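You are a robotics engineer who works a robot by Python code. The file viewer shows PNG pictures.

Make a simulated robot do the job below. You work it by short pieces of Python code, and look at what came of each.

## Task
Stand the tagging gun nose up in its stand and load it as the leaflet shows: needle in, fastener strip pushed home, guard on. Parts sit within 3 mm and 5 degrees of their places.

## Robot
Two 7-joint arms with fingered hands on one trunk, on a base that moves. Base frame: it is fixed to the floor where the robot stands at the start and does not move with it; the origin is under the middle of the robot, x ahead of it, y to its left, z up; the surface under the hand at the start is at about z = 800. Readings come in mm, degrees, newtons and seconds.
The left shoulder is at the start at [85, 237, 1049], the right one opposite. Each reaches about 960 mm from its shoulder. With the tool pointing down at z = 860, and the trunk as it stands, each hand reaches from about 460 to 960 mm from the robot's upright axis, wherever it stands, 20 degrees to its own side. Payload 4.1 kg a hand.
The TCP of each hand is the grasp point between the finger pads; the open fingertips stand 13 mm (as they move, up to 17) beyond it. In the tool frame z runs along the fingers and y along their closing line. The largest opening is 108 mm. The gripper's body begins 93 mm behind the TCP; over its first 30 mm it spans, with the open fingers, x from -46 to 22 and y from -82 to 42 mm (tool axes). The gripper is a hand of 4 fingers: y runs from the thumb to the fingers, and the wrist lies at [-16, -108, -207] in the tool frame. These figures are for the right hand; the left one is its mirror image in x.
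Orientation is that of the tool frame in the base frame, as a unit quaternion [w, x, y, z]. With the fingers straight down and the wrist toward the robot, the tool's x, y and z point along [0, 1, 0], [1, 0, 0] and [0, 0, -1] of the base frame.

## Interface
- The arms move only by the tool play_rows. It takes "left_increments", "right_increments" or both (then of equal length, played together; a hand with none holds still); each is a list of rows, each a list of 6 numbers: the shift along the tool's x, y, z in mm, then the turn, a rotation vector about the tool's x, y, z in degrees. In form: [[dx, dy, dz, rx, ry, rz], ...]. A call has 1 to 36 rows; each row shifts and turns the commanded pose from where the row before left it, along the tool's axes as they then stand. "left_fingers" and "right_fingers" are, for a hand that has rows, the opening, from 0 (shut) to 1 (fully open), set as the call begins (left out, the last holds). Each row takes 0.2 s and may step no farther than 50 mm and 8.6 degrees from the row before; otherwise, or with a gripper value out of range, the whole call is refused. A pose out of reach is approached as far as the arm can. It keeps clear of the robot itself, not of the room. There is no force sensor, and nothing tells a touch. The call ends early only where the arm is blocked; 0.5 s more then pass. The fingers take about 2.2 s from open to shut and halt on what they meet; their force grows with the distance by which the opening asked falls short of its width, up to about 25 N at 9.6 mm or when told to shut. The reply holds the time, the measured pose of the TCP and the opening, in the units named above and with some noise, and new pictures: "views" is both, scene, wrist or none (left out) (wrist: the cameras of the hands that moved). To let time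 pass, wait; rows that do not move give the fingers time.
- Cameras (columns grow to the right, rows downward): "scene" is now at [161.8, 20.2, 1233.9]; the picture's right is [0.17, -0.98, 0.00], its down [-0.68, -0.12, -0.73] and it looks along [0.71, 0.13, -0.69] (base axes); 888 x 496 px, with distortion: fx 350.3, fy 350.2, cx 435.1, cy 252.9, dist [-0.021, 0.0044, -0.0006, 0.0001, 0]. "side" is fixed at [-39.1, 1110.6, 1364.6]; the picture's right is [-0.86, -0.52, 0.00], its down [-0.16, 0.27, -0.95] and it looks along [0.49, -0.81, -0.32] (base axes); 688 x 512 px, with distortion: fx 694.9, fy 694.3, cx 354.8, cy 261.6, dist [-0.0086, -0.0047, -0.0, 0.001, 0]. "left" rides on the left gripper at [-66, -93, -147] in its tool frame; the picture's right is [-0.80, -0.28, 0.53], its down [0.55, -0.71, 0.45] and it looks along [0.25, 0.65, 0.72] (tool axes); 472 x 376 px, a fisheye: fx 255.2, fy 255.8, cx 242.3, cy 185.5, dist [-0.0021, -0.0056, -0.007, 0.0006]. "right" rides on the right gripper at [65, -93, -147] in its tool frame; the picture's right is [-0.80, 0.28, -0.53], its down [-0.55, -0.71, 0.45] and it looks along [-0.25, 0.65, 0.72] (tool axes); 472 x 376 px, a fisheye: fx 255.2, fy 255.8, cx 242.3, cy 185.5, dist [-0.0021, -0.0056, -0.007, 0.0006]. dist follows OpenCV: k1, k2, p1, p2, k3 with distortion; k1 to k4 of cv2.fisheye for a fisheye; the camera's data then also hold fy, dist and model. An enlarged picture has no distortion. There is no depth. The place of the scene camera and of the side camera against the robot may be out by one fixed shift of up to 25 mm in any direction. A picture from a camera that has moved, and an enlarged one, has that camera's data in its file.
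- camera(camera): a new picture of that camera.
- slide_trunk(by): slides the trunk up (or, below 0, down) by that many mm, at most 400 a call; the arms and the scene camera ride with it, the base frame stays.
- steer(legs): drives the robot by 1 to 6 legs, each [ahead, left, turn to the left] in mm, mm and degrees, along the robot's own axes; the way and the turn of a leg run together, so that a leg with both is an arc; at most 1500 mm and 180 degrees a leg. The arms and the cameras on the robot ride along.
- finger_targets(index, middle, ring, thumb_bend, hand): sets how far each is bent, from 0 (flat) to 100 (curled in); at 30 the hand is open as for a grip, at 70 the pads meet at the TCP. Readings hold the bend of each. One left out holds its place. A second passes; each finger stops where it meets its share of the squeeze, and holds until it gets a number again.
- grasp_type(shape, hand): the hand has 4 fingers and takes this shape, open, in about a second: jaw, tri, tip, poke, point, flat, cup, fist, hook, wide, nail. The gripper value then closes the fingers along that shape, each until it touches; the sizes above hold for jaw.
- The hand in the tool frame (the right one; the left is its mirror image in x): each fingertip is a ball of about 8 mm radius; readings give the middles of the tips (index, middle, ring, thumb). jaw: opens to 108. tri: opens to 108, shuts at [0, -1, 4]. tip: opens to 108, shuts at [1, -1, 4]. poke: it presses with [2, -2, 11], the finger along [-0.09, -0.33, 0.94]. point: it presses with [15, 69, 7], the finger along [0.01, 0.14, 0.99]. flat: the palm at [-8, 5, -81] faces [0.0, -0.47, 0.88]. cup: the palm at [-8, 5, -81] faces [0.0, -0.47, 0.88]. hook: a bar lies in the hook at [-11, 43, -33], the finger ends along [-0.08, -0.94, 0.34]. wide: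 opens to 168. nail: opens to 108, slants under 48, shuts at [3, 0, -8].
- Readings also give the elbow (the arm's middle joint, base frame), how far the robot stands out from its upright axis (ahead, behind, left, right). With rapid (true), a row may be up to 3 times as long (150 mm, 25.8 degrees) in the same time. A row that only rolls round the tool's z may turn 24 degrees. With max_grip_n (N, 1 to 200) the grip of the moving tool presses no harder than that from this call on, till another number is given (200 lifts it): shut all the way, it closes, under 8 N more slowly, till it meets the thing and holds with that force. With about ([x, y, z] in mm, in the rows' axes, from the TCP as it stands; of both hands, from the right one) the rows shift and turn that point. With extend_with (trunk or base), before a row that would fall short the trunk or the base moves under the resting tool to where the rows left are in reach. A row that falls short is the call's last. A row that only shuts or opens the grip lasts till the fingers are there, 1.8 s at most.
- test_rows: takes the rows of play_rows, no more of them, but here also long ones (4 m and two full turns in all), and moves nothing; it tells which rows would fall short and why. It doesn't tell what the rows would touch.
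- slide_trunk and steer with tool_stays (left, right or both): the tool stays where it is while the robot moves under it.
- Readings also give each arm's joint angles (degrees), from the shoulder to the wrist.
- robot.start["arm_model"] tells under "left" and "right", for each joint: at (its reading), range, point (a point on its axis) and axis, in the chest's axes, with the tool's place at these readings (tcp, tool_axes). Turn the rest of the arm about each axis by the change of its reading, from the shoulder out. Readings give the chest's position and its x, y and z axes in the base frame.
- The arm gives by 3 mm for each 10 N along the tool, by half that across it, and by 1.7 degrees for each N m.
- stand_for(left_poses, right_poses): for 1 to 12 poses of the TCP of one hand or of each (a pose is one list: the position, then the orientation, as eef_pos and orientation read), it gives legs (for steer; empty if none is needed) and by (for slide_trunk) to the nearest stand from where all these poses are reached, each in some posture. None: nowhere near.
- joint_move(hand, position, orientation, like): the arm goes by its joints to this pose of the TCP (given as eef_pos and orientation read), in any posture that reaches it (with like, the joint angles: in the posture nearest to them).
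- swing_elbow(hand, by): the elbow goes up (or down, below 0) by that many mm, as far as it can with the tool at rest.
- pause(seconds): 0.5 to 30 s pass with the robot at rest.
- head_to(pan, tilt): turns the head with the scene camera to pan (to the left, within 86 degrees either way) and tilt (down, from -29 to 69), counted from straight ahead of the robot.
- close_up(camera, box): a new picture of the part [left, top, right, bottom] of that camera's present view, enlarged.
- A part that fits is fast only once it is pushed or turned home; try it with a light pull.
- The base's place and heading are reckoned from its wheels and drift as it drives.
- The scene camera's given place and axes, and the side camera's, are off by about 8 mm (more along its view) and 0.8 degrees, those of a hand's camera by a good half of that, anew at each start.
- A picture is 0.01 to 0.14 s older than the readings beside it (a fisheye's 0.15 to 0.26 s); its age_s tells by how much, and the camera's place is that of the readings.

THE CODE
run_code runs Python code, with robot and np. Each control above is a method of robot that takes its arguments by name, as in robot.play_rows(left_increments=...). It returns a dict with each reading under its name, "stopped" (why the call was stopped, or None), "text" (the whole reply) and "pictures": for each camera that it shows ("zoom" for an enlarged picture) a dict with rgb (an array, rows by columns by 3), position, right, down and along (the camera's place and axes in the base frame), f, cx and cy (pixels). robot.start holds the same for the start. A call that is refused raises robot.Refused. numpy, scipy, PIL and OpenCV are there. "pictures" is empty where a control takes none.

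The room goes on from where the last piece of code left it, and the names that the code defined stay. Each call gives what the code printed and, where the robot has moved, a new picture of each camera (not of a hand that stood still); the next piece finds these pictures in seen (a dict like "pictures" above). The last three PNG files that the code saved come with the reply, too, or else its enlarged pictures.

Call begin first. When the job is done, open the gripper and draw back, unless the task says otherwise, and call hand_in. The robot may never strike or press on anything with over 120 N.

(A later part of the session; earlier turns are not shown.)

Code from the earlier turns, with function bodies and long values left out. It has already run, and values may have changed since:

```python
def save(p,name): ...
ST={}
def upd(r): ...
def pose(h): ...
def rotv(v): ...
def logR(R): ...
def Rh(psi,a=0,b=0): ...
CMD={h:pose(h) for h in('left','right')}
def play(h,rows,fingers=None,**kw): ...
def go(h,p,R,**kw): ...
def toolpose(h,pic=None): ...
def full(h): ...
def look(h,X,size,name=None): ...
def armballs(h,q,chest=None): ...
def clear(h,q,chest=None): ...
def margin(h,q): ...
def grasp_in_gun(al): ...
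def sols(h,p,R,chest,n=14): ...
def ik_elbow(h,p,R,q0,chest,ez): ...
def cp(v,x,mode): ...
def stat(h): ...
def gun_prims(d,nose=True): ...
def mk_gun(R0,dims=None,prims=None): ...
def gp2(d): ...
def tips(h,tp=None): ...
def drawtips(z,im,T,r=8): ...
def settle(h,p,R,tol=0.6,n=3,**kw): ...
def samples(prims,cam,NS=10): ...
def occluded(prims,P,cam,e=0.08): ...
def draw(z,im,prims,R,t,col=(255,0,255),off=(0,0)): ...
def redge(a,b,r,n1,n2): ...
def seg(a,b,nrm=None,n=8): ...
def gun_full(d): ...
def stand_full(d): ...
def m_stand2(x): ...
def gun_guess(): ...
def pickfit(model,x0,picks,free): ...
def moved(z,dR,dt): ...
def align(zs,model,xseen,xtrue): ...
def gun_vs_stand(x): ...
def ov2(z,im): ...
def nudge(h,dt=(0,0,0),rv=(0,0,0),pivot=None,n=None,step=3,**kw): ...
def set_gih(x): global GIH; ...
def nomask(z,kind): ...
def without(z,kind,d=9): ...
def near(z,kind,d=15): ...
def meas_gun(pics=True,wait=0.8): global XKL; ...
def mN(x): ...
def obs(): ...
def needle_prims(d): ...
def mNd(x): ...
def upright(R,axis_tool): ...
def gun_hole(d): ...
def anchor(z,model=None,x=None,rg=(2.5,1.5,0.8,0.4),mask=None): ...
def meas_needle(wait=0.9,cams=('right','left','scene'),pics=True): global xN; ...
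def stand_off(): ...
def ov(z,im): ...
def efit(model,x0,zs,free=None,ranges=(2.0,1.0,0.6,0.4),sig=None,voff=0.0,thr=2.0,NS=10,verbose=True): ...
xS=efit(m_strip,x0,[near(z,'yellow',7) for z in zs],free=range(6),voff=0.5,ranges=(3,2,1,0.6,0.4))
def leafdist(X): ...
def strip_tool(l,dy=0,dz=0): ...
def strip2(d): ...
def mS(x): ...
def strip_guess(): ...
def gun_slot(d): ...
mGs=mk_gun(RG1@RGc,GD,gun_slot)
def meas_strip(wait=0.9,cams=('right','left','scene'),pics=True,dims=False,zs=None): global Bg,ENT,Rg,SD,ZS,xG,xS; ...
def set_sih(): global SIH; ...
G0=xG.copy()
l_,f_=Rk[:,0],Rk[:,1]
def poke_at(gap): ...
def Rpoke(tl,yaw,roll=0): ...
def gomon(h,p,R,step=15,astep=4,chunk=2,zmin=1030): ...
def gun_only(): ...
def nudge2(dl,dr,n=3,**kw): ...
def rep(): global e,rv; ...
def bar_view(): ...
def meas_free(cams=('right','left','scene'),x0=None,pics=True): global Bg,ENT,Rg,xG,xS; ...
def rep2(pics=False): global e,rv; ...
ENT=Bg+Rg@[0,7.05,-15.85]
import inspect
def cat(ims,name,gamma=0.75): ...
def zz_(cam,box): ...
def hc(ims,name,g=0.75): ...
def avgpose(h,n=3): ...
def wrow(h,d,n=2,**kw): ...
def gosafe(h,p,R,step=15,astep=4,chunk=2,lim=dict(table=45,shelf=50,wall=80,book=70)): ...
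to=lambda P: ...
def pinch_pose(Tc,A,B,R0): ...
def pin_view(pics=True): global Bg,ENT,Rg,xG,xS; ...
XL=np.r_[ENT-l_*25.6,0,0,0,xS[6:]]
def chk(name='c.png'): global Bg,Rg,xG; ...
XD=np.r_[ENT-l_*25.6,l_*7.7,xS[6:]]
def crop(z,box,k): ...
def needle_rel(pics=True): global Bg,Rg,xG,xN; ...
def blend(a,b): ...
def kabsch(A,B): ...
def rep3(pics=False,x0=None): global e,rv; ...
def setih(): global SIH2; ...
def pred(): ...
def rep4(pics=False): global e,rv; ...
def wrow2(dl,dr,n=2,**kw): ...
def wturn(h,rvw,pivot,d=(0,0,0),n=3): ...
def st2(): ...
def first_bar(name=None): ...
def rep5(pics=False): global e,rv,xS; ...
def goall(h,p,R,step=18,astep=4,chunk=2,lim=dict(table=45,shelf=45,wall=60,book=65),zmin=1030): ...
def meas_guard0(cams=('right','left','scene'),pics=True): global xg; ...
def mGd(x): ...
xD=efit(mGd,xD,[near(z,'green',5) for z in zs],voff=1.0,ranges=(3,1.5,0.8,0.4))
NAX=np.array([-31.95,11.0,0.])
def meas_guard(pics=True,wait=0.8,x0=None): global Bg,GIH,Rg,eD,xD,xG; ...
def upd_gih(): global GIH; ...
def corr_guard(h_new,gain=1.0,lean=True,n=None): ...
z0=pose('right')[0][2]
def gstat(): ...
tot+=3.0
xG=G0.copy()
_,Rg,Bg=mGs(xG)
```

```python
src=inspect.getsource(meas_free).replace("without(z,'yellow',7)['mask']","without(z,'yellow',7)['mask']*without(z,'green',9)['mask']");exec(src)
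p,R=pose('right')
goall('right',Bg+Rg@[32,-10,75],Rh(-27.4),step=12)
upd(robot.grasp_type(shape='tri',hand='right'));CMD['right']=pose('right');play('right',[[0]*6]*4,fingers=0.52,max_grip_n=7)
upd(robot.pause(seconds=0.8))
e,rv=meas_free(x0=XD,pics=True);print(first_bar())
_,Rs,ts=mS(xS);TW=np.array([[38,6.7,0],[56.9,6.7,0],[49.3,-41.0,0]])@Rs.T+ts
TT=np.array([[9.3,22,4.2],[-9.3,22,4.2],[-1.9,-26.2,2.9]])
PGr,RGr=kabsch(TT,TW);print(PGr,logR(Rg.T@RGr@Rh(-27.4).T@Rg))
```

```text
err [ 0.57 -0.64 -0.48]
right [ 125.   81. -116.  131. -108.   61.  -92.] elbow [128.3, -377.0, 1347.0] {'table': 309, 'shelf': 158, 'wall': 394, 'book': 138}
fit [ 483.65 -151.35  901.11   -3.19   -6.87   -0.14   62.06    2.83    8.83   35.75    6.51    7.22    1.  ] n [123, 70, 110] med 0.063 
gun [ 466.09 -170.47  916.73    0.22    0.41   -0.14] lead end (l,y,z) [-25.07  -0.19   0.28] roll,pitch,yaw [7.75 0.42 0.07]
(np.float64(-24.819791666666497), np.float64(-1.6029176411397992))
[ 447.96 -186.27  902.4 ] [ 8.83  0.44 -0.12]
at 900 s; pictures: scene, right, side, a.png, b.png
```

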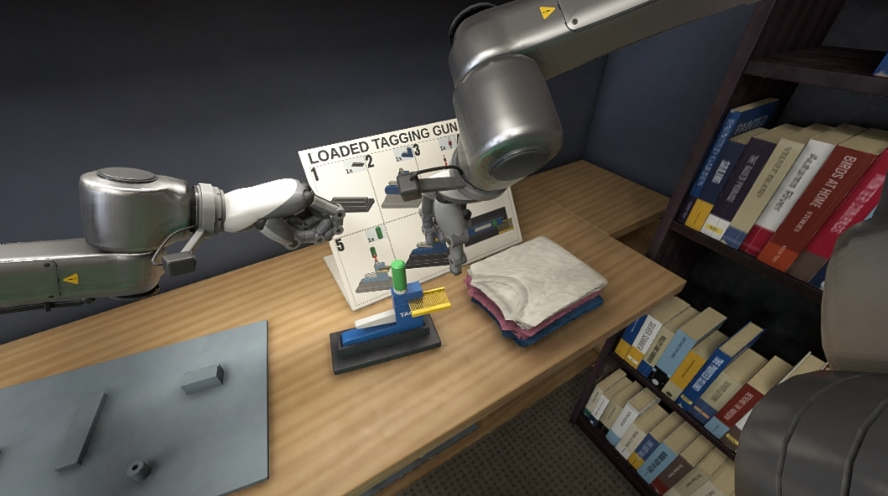

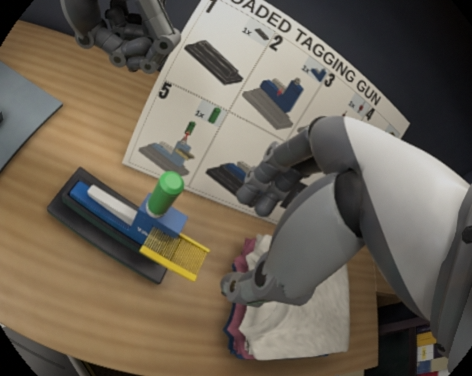

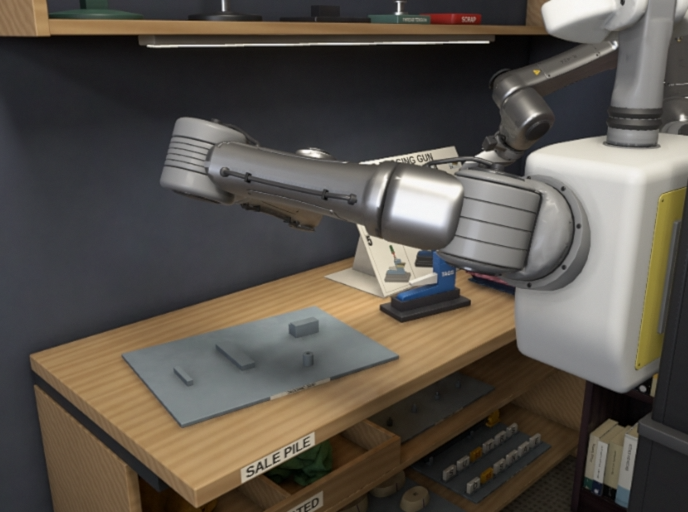

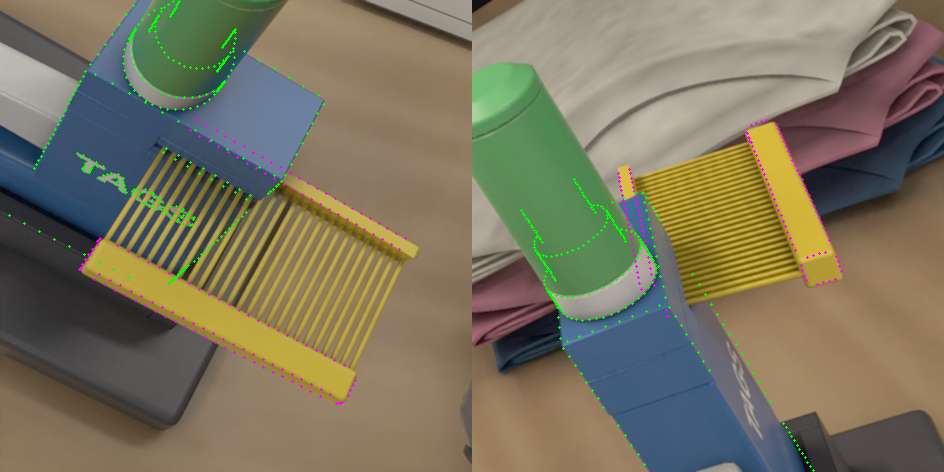

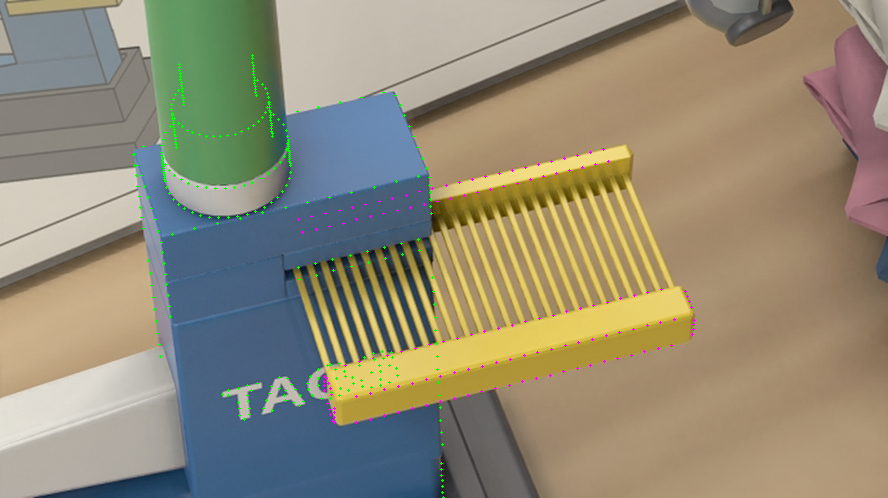

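```python
goall('right',PGr+l_*4+[0,0,30],RGr,step=10);go('right',PGr+l_*2+[0,0,8],RGr,step=6);go('right',PGr-f_*0.8,RGr,step=4)
CMD['right']=pose('right');play('right',[[0]*6]*4,fingers=0.41)
rep3(True)
```

```text
err [ 1.48 -0.27 -0.5 ]
right [ 116.   73. -116.  139. -132.   67.  -69.] elbow [186.2, -368.5, 1327.3] {'table': 234, 'shelf': 220, 'wall': 424, 'book': 158}
right at [ 447.2 -189.1  911.6] err [ 0.16 -1.05  1.2 ] ang [-0.05 -0.15 -0.04] w 56.2 elbow [203.4, -370.5, 1312.4]
right at [ 447.2 -185.   901.4] err [-0.05  0.91 -1.  ] ang [-0.05 -0.15 -0.04] w 56.2 elbow [216.0, -369.0, 1309.4]
fit [ 484.46 -149.88  901.64   -3.1    -7.32   -0.     62.06    2.83    8.83   35.75    6.51    7.22    1.  ] n [92, 72, 55] med 0.066 
gun [ 466.05 -170.68  916.73    0.08    0.05    0.01] lead end (l,y,z) [-26.93  -0.26   0.75] roll,pitch,yaw [7.72 0.65 0.06]
   right tips [[38.0, 15.4, -0.1], [56.3, 15.1, 0.6], [49.2, -44.7, -0.7]] w 43.8
gun shift in scene picture (mm) [0.88 0.9 ] stand [-0.56 -0.33]
at 906 s; pictures: scene, right, side, a.png, b.png
```

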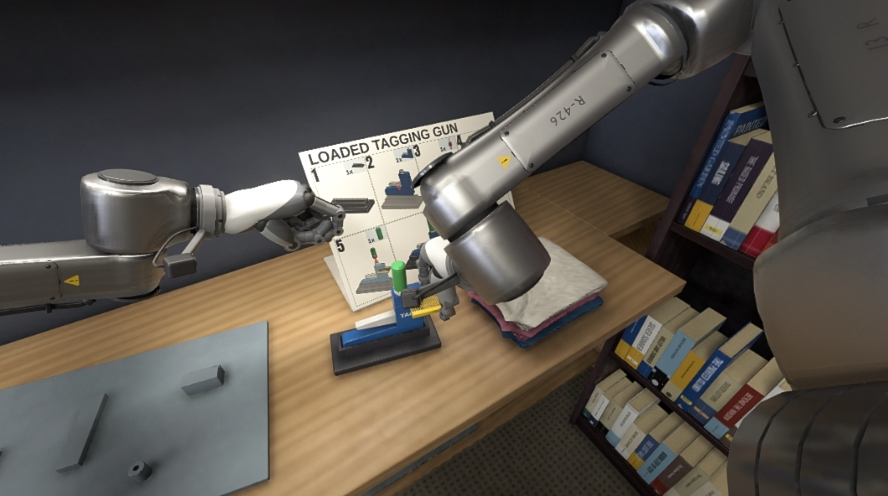

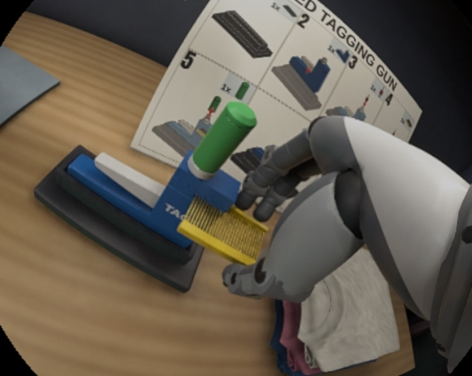

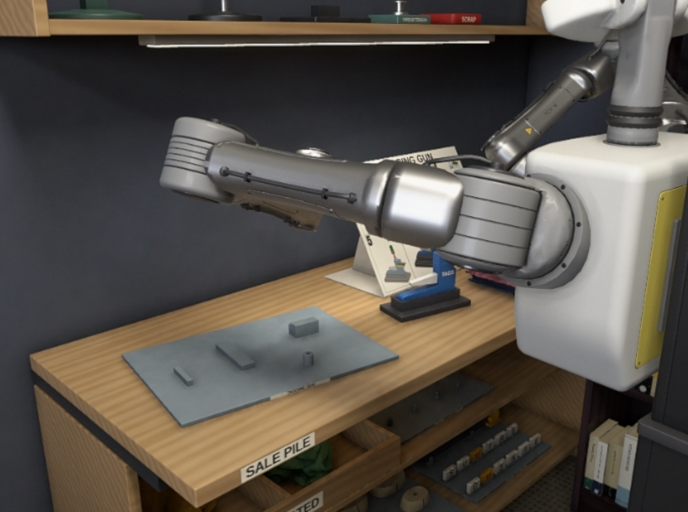

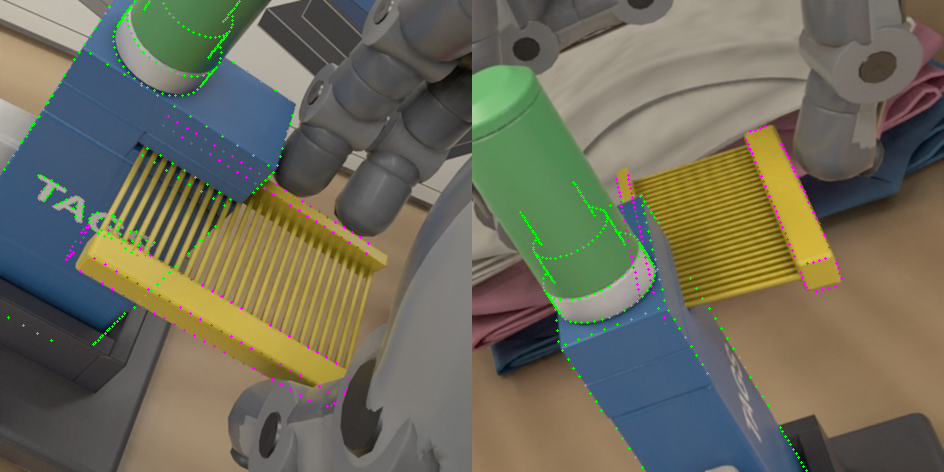

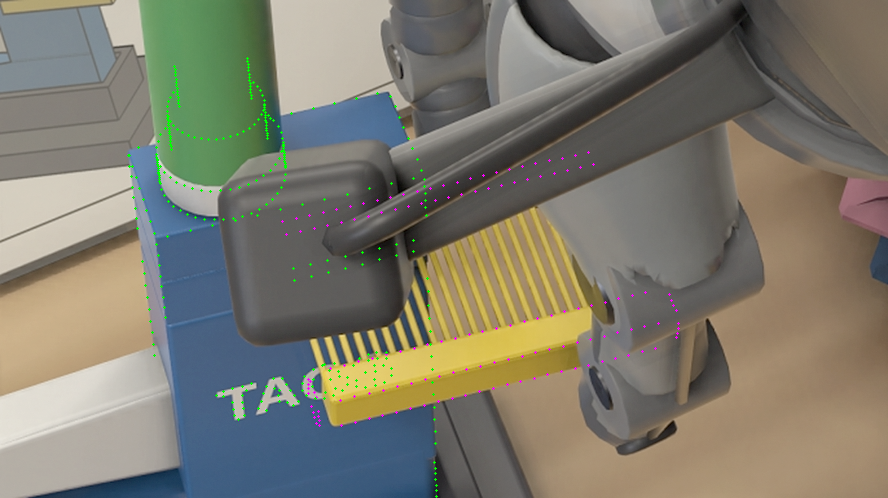

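```python
wrow('right',l_*2.0-f_*2.2,2)
CMD['right']=pose('right');play('right',[[0]*6]*9,fingers=0.0,max_grip_n=7)
play('right',[[0]*6]*3,fingers=0.0,max_grip_n=12)
wturn('right',-l_*7.2,ENT,n=6)
upd(robot.pause(seconds=0.7));meas_free(x0=XL+np.r_[l_*0.3,np.zeros(10)],pics=False);setih()
play('right',[[0]*6]*5,fingers=0.0,max_grip_n=25)
rep5(True);_,R_,t_=mS(xS);print(((tips('right')[[0,1,3]]-t_)@R_).round(1).tolist(),ST['right_grip_width'],ST['right_fingertips'])
```

```text
fit [ 482.95 -150.63  900.42   -0.42    2.87   -1.24   62.06    2.83    8.83   35.75    6.51    7.22    1.  ] n [87, 93, 79] med 0.095 
gun [ 464.8  -169.79  916.64   -0.33   -0.9    -0.01] lead end (l,y,z) [-25.33  -0.03  -0.54] roll,pitch,yaw [-3.59 -1.74 -1.17]
bars: depth -25.07 yaw -0.4 | lead [-25.53  -0.2   -0.45] rpy [-3.25 -1.38 -0.41] | gun [ 0.34 -2.36 -0.16] [ 1.1   0.07 -0.08]
[[39.9, 5.8, -1.2], [57.0, 6.0, -0.2], [49.9, -42.2, -2.7]] 28.9 [[8.2, 22.5, 4.7], [-8.9, 22.7, 3.2], [-27.3, -4.7, -71.3], [-1.5, -25.5, 2.6]]
at 915 s; pictures: scene, right, side, c.png, a.png, b.png
```

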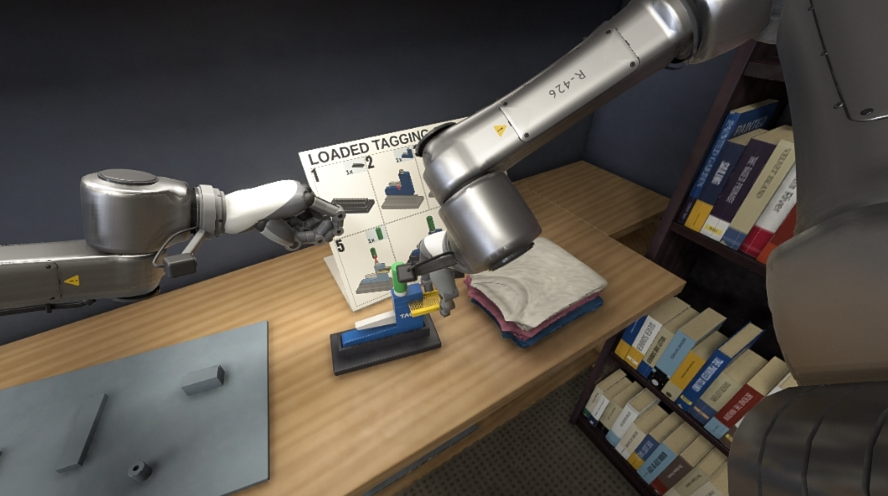

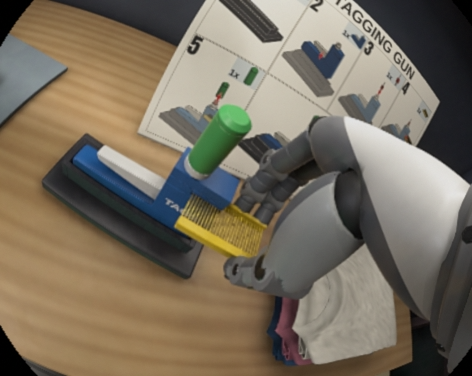

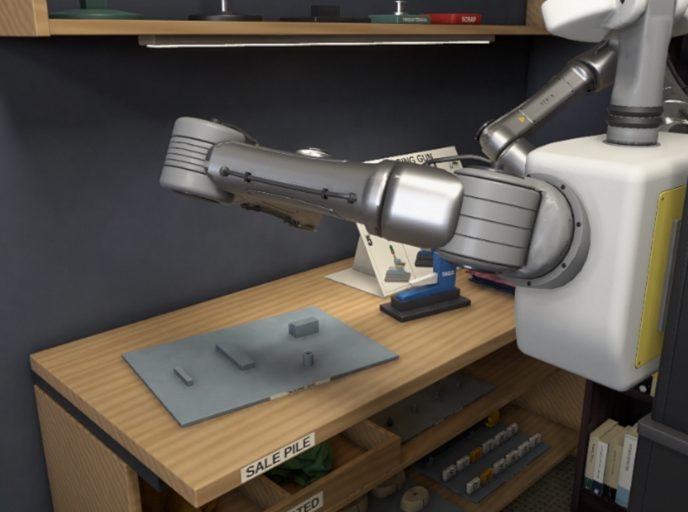

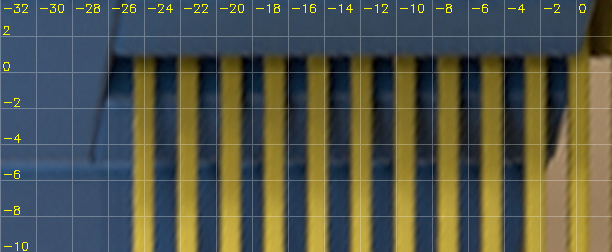

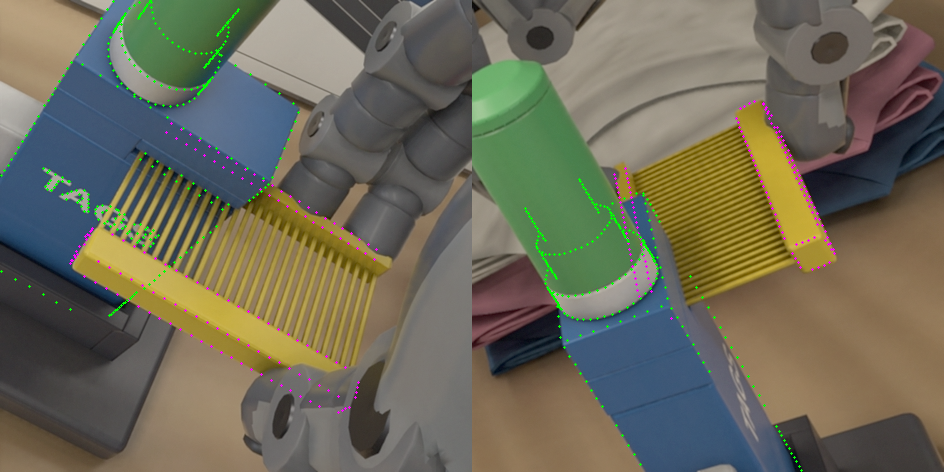

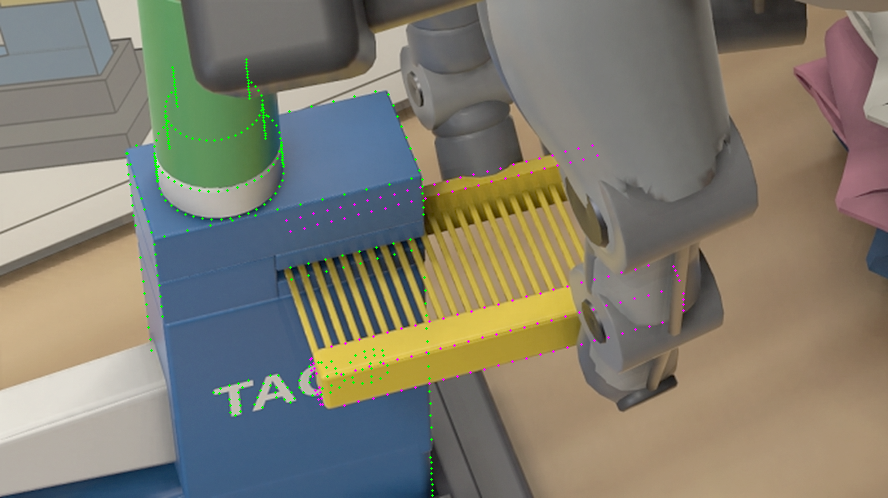

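```python
CMD['right']=pose('right');play('right',[[0]*6]*2,fingers=0.0,max_grip_n=7);play('right',[[0]*6]*4,fingers=0.39)
mid=tips('right')[[0,1,3,3]].mean(0)
wturn('right',l_*4.5,mid,d=f_*1.3,n=4)
rep3(False,x0=XD)
play('right',[[0]*6]*9,fingers=0.0,max_grip_n=7);play('right',[[0]*6]*3,fingers=0.0,max_grip_n=14)
rep3(False)
wturn('right',-l_*rv[0]*0.85,ENT,n=6)
upd(robot.pause(seconds=0.7));meas_free(x0=XL+np.r_[l_*0.3,np.zeros(10)],pics=False);setih()
play('right',[[0]*6]*5,fingers=0.0,max_grip_n=25)
rep5(True);_,R_,t_=mS(xS);print(((tips('right')[[0,1,3]]-t_)@R_).round(1).tolist(),ST['right_grip_width'],ST['right_fingertips'])
```

```text
fit [ 484.36 -150.67  901.09   -3.43   -7.11    0.15   62.06    2.83    8.83   35.75    6.51    7.22    1.  ] n [100, 72, 74] med 0.09 
gun [ 466.37 -170.53  916.32   -0.05    0.01   -0.18] lead end (l,y,z) [-25.95  -0.31   0.64] roll,pitch,yaw [7.6  0.37 0.4 ]
   right tips [[39.2, 11.1, 0.8], [58.9, 11.6, 1.8], [50.0, -46.6, 3.8]] w 41.3
gun shift in scene picture (mm) [0.16 0.56] stand [-0.63 -0.31]
fit [ 484.   -150.31  900.02   -3.08   -4.83   -0.37   62.06    2.83    8.83   35.75    6.51    7.22    1.  ] n [83, 90, 72] med 0.055 
gun [ 465.72 -169.62  916.32   -0.1    -0.33   -0.22] lead end (l,y,z) [-25.56   0.09  -0.53] roll,pitch,yaw [ 5.08 -0.48 -0.08]
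   right tips [[39.3, 6.5, 2.4], [57.4, 6.3, 2.2], [50.4, -41.4, 2.6]] w 31.3
gun shift in scene picture (mm) [0.2  1.04] stand [-0.54  0.25]
fit [ 483.54 -149.75  901.16   -0.49   -1.36   -0.51   62.06    2.83    8.83   35.75    6.51    7.22    1.  ] n [82, 86, 77] med 0.084 
gun [ 465.89 -169.75  916.39    0.08    0.06   -0.29] lead end (l,y,z) [-25.9   -0.7    0.61] roll,pitch,yaw [ 1.24  0.23 -0.15]
bars: depth -25.17 yaw -0.5 | lead [-25.7   -0.64   0.03] rpy [ 1.16 -0.18 -0.09] | gun [ 0.04 -0.69 -0.17] [-0.11  0.07 -0.3 ]
[[39.9, 6.1, 0.4], [57.7, 5.6, 1.6], [51.0, -41.0, 0.8]] 27.4 [[8.8, 23.1, 5.1], [-8.9, 22.6, 3.6], [-26.7, -4.8, -71.1], [-2.1, -24.0, 3.4]]
at 929 s; pictures: scene, side, c.png, a.png, b.png
```

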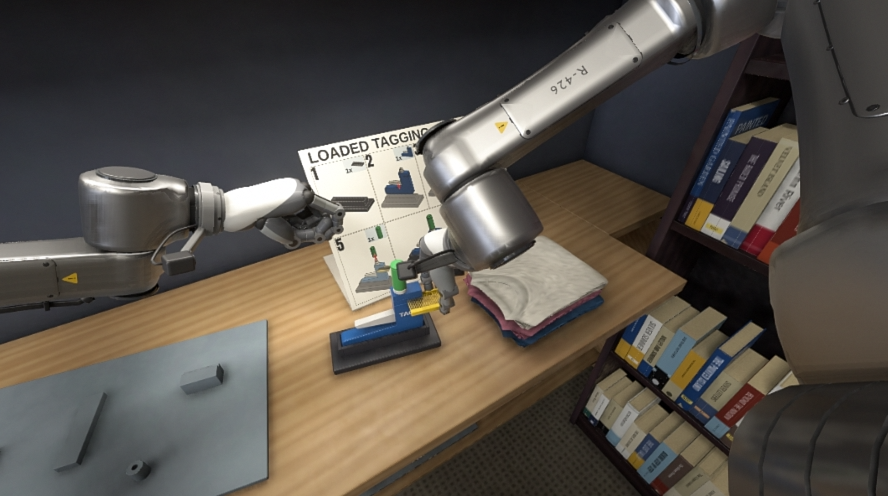

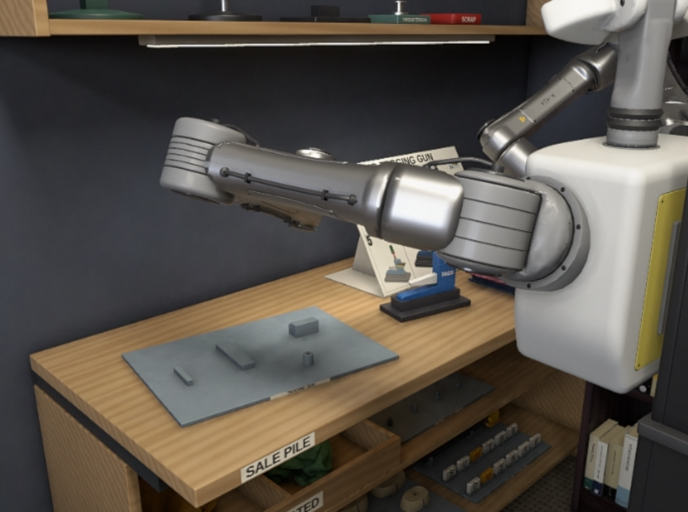

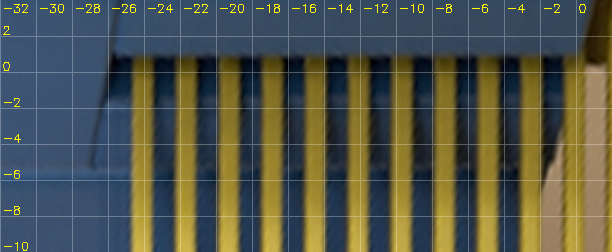

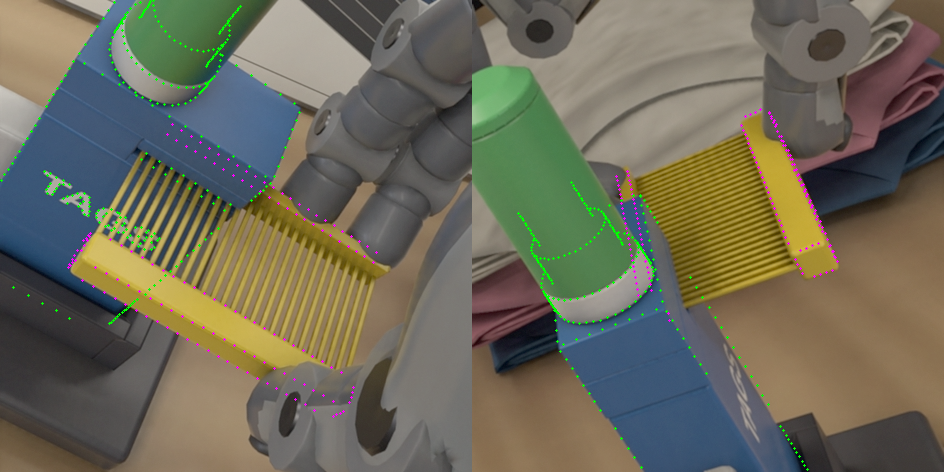

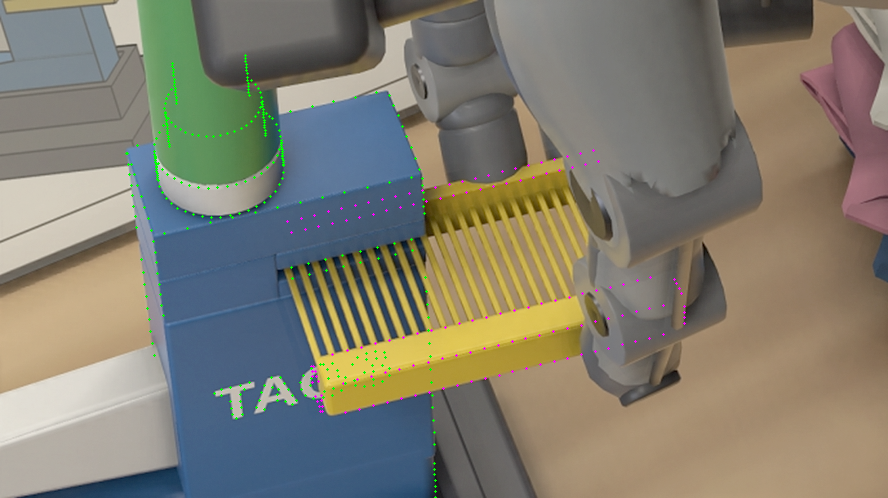

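```python
PS0,_=avgpose('right',4);DC=np.zeros(3);S0=stand_off()
def pstep(dl,dz,dy=0,g=0.8,pics=False):
    global DC
    p,R=pose('right');rvw=Rg@(-(np.array(rv)-[0.6,0,0])*g);piv=ENT+l_*22
    d=-l_*dl+f_*dy+np.array([0,0,-dz]);DC=DC+(piv+rotv(rvw)@(p-piv)+d-p)
    wturn('right',rvw,piv,d=d,n=3);rep5(pics)
    P=np.mean([pose('right')[0],avgpose('right',2)[0],pose('right')[0]],0);give=(DC-(P-PS0))@Rg
    _,R_,t_=mS(xS)
    print('    force l,y,z',(give/[0.15,0.15,0.3]).round(0),'tips',((tips('right')[[0,1,3]]-t_)@R_).round(1).tolist(),'tool x',[ST['right_fingertips'][i][0] for i in(0,1,3)],'stand',(stand_off()-S0).round(1))
for i in range(3): pstep(1.6,1.2,pics=(i==2))
```

```text
bars: depth -25.23 yaw -1.3 | lead [-25.94  -0.34  -0.22] rpy [ 1.    1.02 -0.51] | gun [-0.25  0.2  -0.04] [-0.31  0.02 -0.17]
    force l,y,z [ -5. -10.  -3.] tips [[39.8, 6.7, 0.9], [58.4, 7.0, 2.5], [51.1, -40.4, 1.7]] tool x [8.8, -9.8, -2.1] stand [0.1 0.1]
bars: depth -25.23 yaw -1.6 | lead [-25.97  -0.19  -0.06] rpy [ 1.02  1.56 -0.82] | gun [-0.35 -0.26  0.25] [-0.2   0.06 -0.15]
    force l,y,z [-5. -0. -8.] tips [[38.7, 6.2, 2.1], [58.0, 6.4, 2.5], [51.0, -41.5, 2.3]] tool x [9.5, -9.8, -2.1] stand [0.1 0.2]
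bars: depth -25.21 yaw -1.2 | lead [-26.14  -0.36   0.08] rpy [ 1.07  1.81 -0.27] | gun [-0.14  0.49  0.22] [-0.32  0.05 -0.18]
    force l,y,z [-18. -13. -11.] tips [[38.8, 7.1, 1.7], [58.0, 7.3, 2.6], [51.2, -40.6, 2.3]] tool x [9.5, -9.8, -2.1] stand [-0.   0.3]
at 940 s; pictures: scene, side, c.png, a.png, b.png
```

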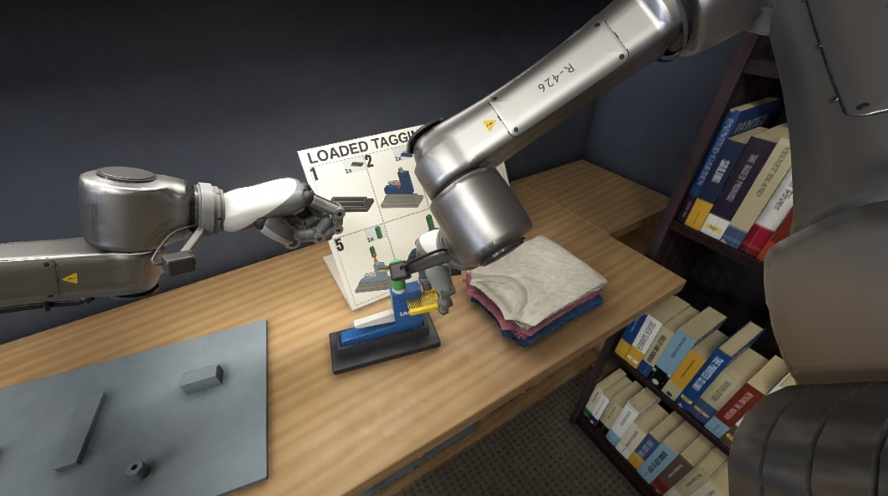

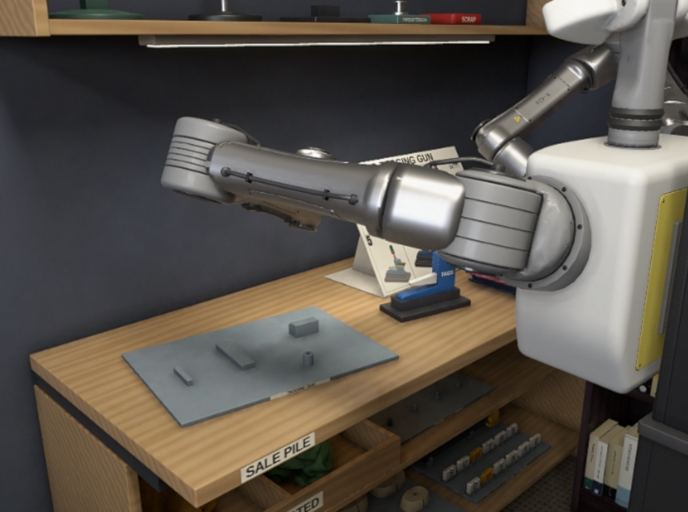

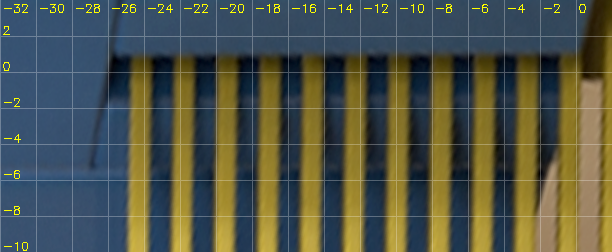

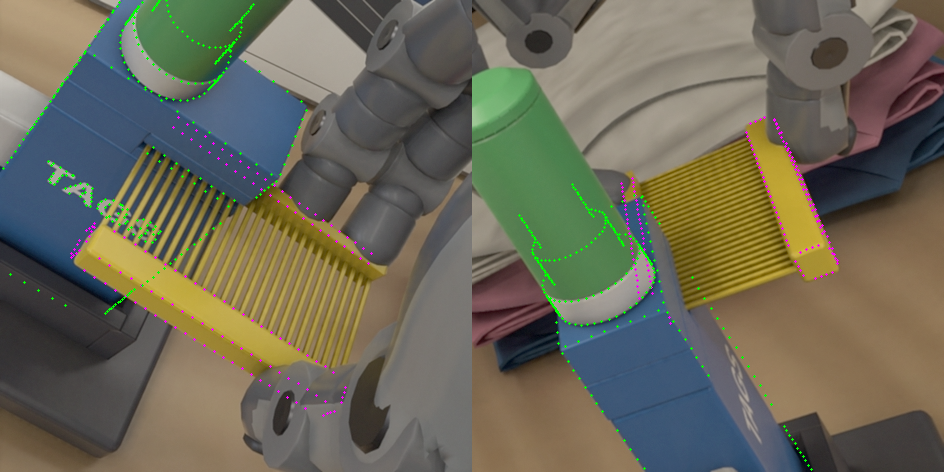

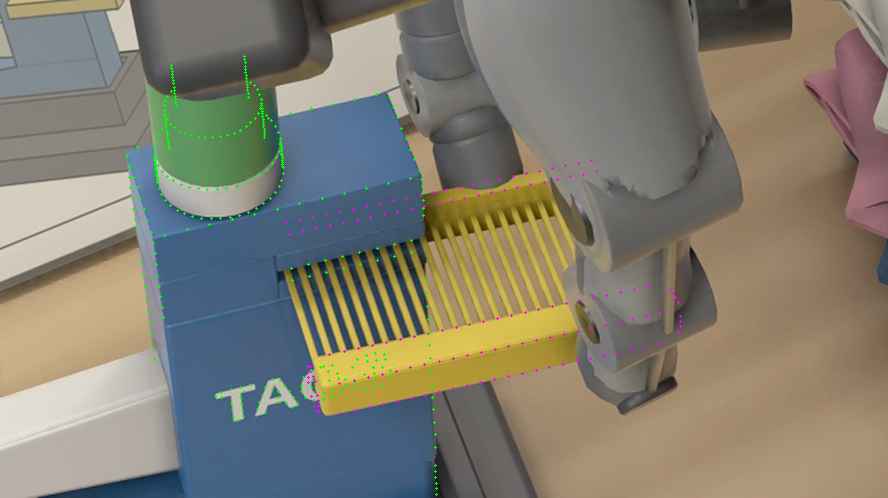

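```python
for i in range(2): pstep(1.6,0.5,g=0.6,pics=(i==1))
```

```text
bars: depth -25.20 yaw -1.4 | lead [-25.96  -0.08  -0.44] rpy [ 0.82  1.42 -0.61] | gun [-0.82 -0.21  0.28] [-0.27  0.03 -0.34]
    force l,y,z [-23.  -5. -13.] tips [[37.9, 5.8, 1.0], [57.5, 6.9, 2.7], [50.9, -41.1, 2.5]] tool x [9.9, -9.8, -2.1] stand [-0.1  0.2]
bars: depth -25.20 yaw -1.4 | lead [-26.61  -0.02  -0.54] rpy [ 0.39  1.12 -0.93] | gun [-0.73  0.06  0.32] [-0.29 -0.01 -0.27]
    force l,y,z [-29.  -7. -14.] tips [[38.1, 6.4, 1.0], [58.0, 7.3, 2.3], [51.6, -40.3, 2.1]] tool x [9.9, -10.0, -2.1] stand [-0.2  0.2]
at 945 s; pictures: scene, side, c.png, a.png, b.png
```

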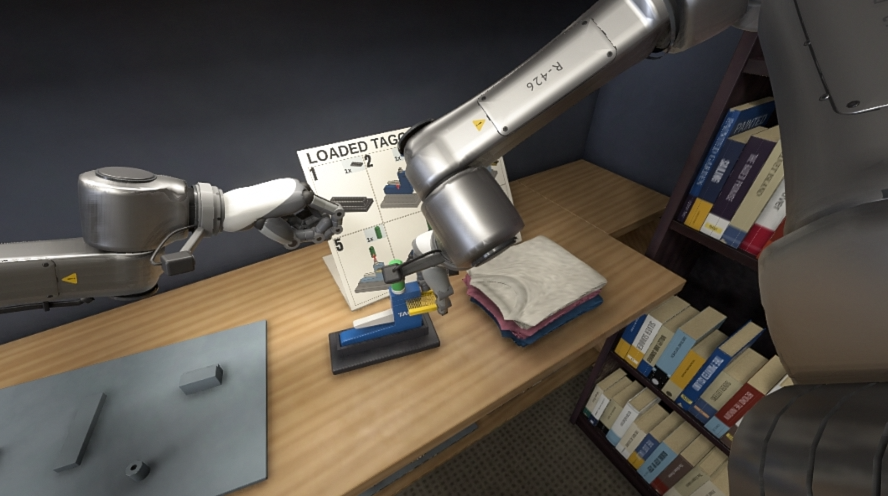

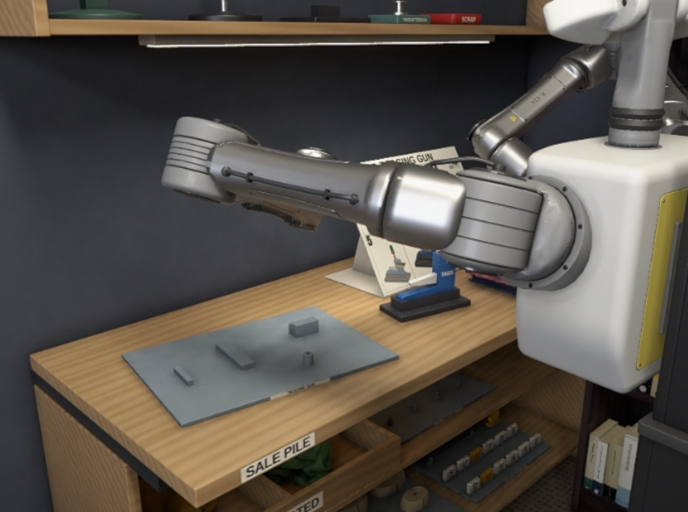

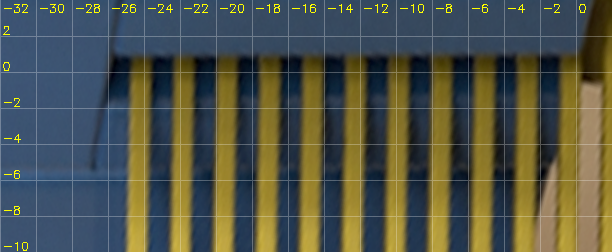

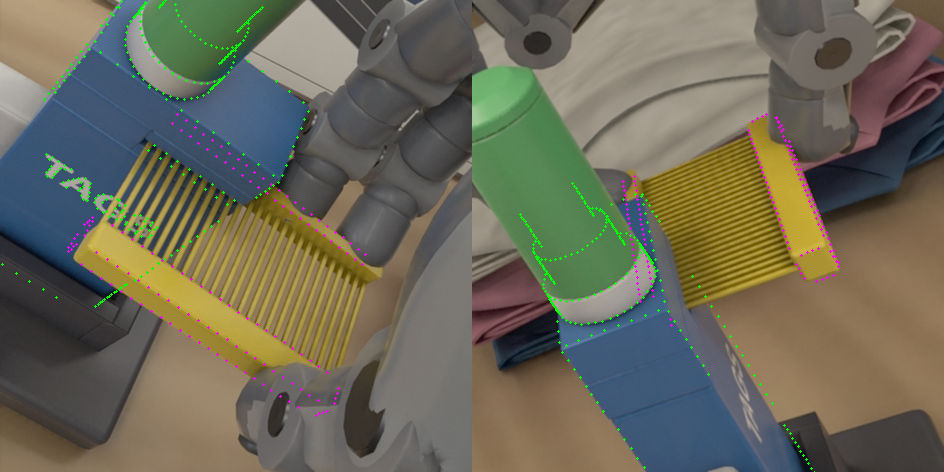

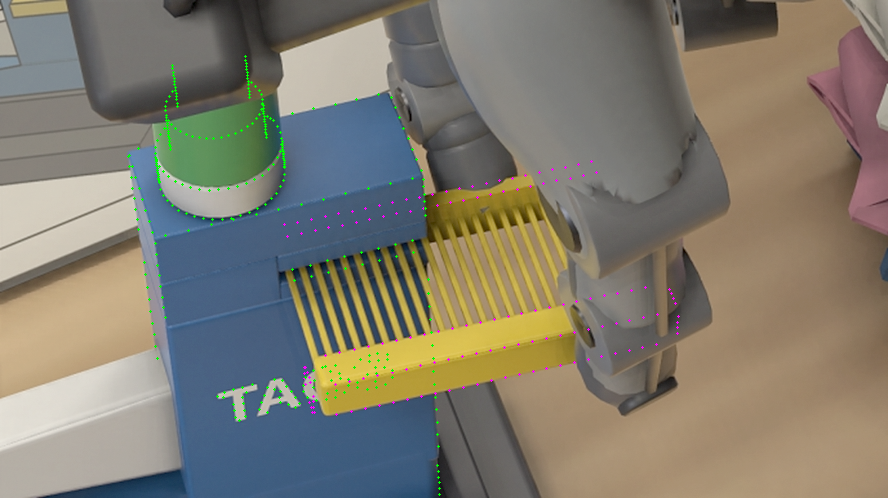

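```python
p,R=pose('right');rvw=Rg@np.array([0,2.0,0.]);piv=ENT+l_*22;d=-l_*1.5
DC=DC+(piv+rotv(rvw)@(p-piv)+d-p);wturn('right',rvw,piv,d=d,n=4)
pstep(0,0,g=0,pics=True)
print(DC@Rg,logR(Rg.T@pose('right')[1]@Rh(-27.4).T@Rg))
```

```text
bars: depth -25.18 yaw -1.5 | lead [-26.03  -0.28  -0.01] rpy [ 1.    1.83 -0.54] | gun [-1.2  -0.67  0.47] [-0.05 -0.17 -0.32]
    force l,y,z [-37.  -8. -12.] tips [[37.3, 4.9, -0.6], [58.0, 6.2, 2.0], [51.3, -41.7, 1.4]] tool x [10.1, -10.8, -2.6] stand [-0.5  0.3]
[-9.11  0.09 -4.02] [ 0.36 -1.42  0.73]
at 949 s; pictures: scene, side, c.png, a.png, b.png
```

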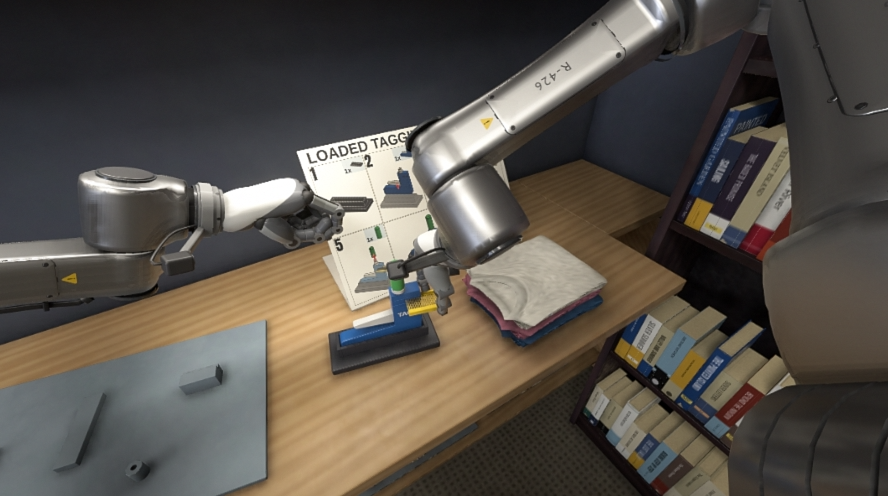

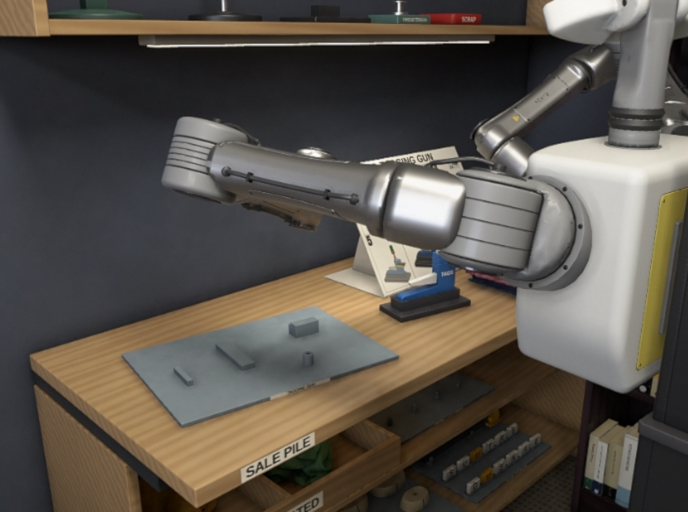

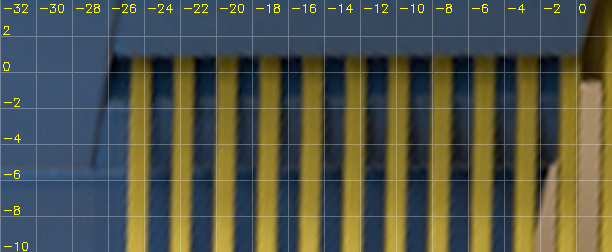

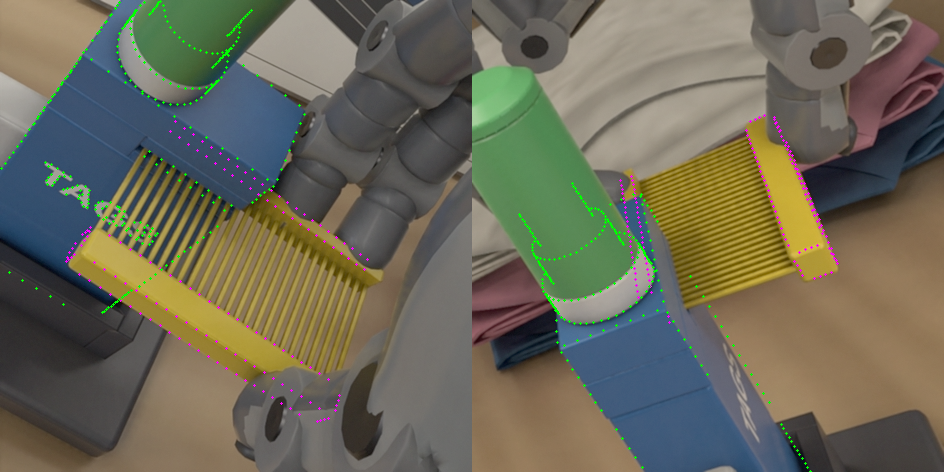

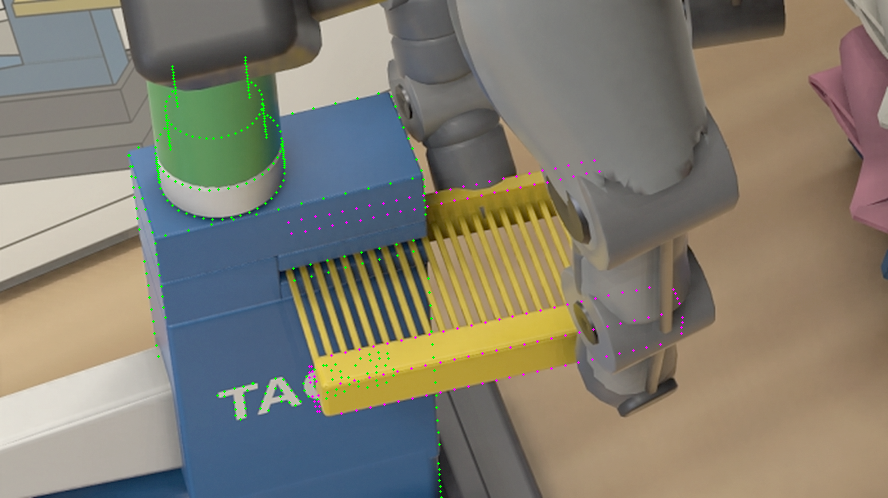

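```python
wturn('right',Rg@np.array([0,1.5,-1.5]),ENT+l_*22,d=l_*6.3+np.array([0,0,3.4]),n=6)
CMD['right']=pose('right');play('right',[[0]*6]*4,fingers=0.0,max_grip_n=12)
rep5();print(ST['right_fingertips'],(stand_off()-S0))
play('right',[[0]*6]*2,fingers=0.0,max_grip_n=7);play('right',[[0]*6]*5,fingers=0.5)
upd(robot.pause(seconds=0.8));meas_free(x0=XD+np.r_[l_*0.3,np.zeros(10)],pics=True);print(first_bar('c.png'));gun_vs_stand(xG);print(stand_off()-S0)
```

```text
bars: depth -25.17 yaw -1.5 | lead [-25.86  -0.19  -0.1 ] rpy [ 0.8   1.64 -0.61] | gun [-0.88 -0.45  0.36] [-0.33 -0.14 -0.46]
[[8.9, 22.9, 4.4], [-9.6, 22.3, 4.0], [-26.7, -4.8, -71.1], [-1.7, -25.3, 3.7]] [-0.38  0.24]
fit [ 484.94 -149.89  900.89   -3.51   -7.02   -0.43   62.06    2.83    8.83   35.75    6.51    7.22    1.  ] n [108, 73, 80] med 0.067 
gun [ 466.75 -169.52  916.65    0.27    0.5    -0.54] lead end (l,y,z) [-25.87  -0.02   0.16] roll,pitch,yaw [8.14 0.23 0.18]
(np.float64(-25.022916666666493), np.float64(-1.4323944878270929))
bottom ends / top in stand frame [[-68.88, 0.05, -20.21], [66.91, -1.24, -20.22], [66.93, -0.22, 81.77]] rot [-0.57  0.01 -0.54]
[-0.42  0.33]
at 957 s; pictures: scene, right, side, a.png, b.png, c.png
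```

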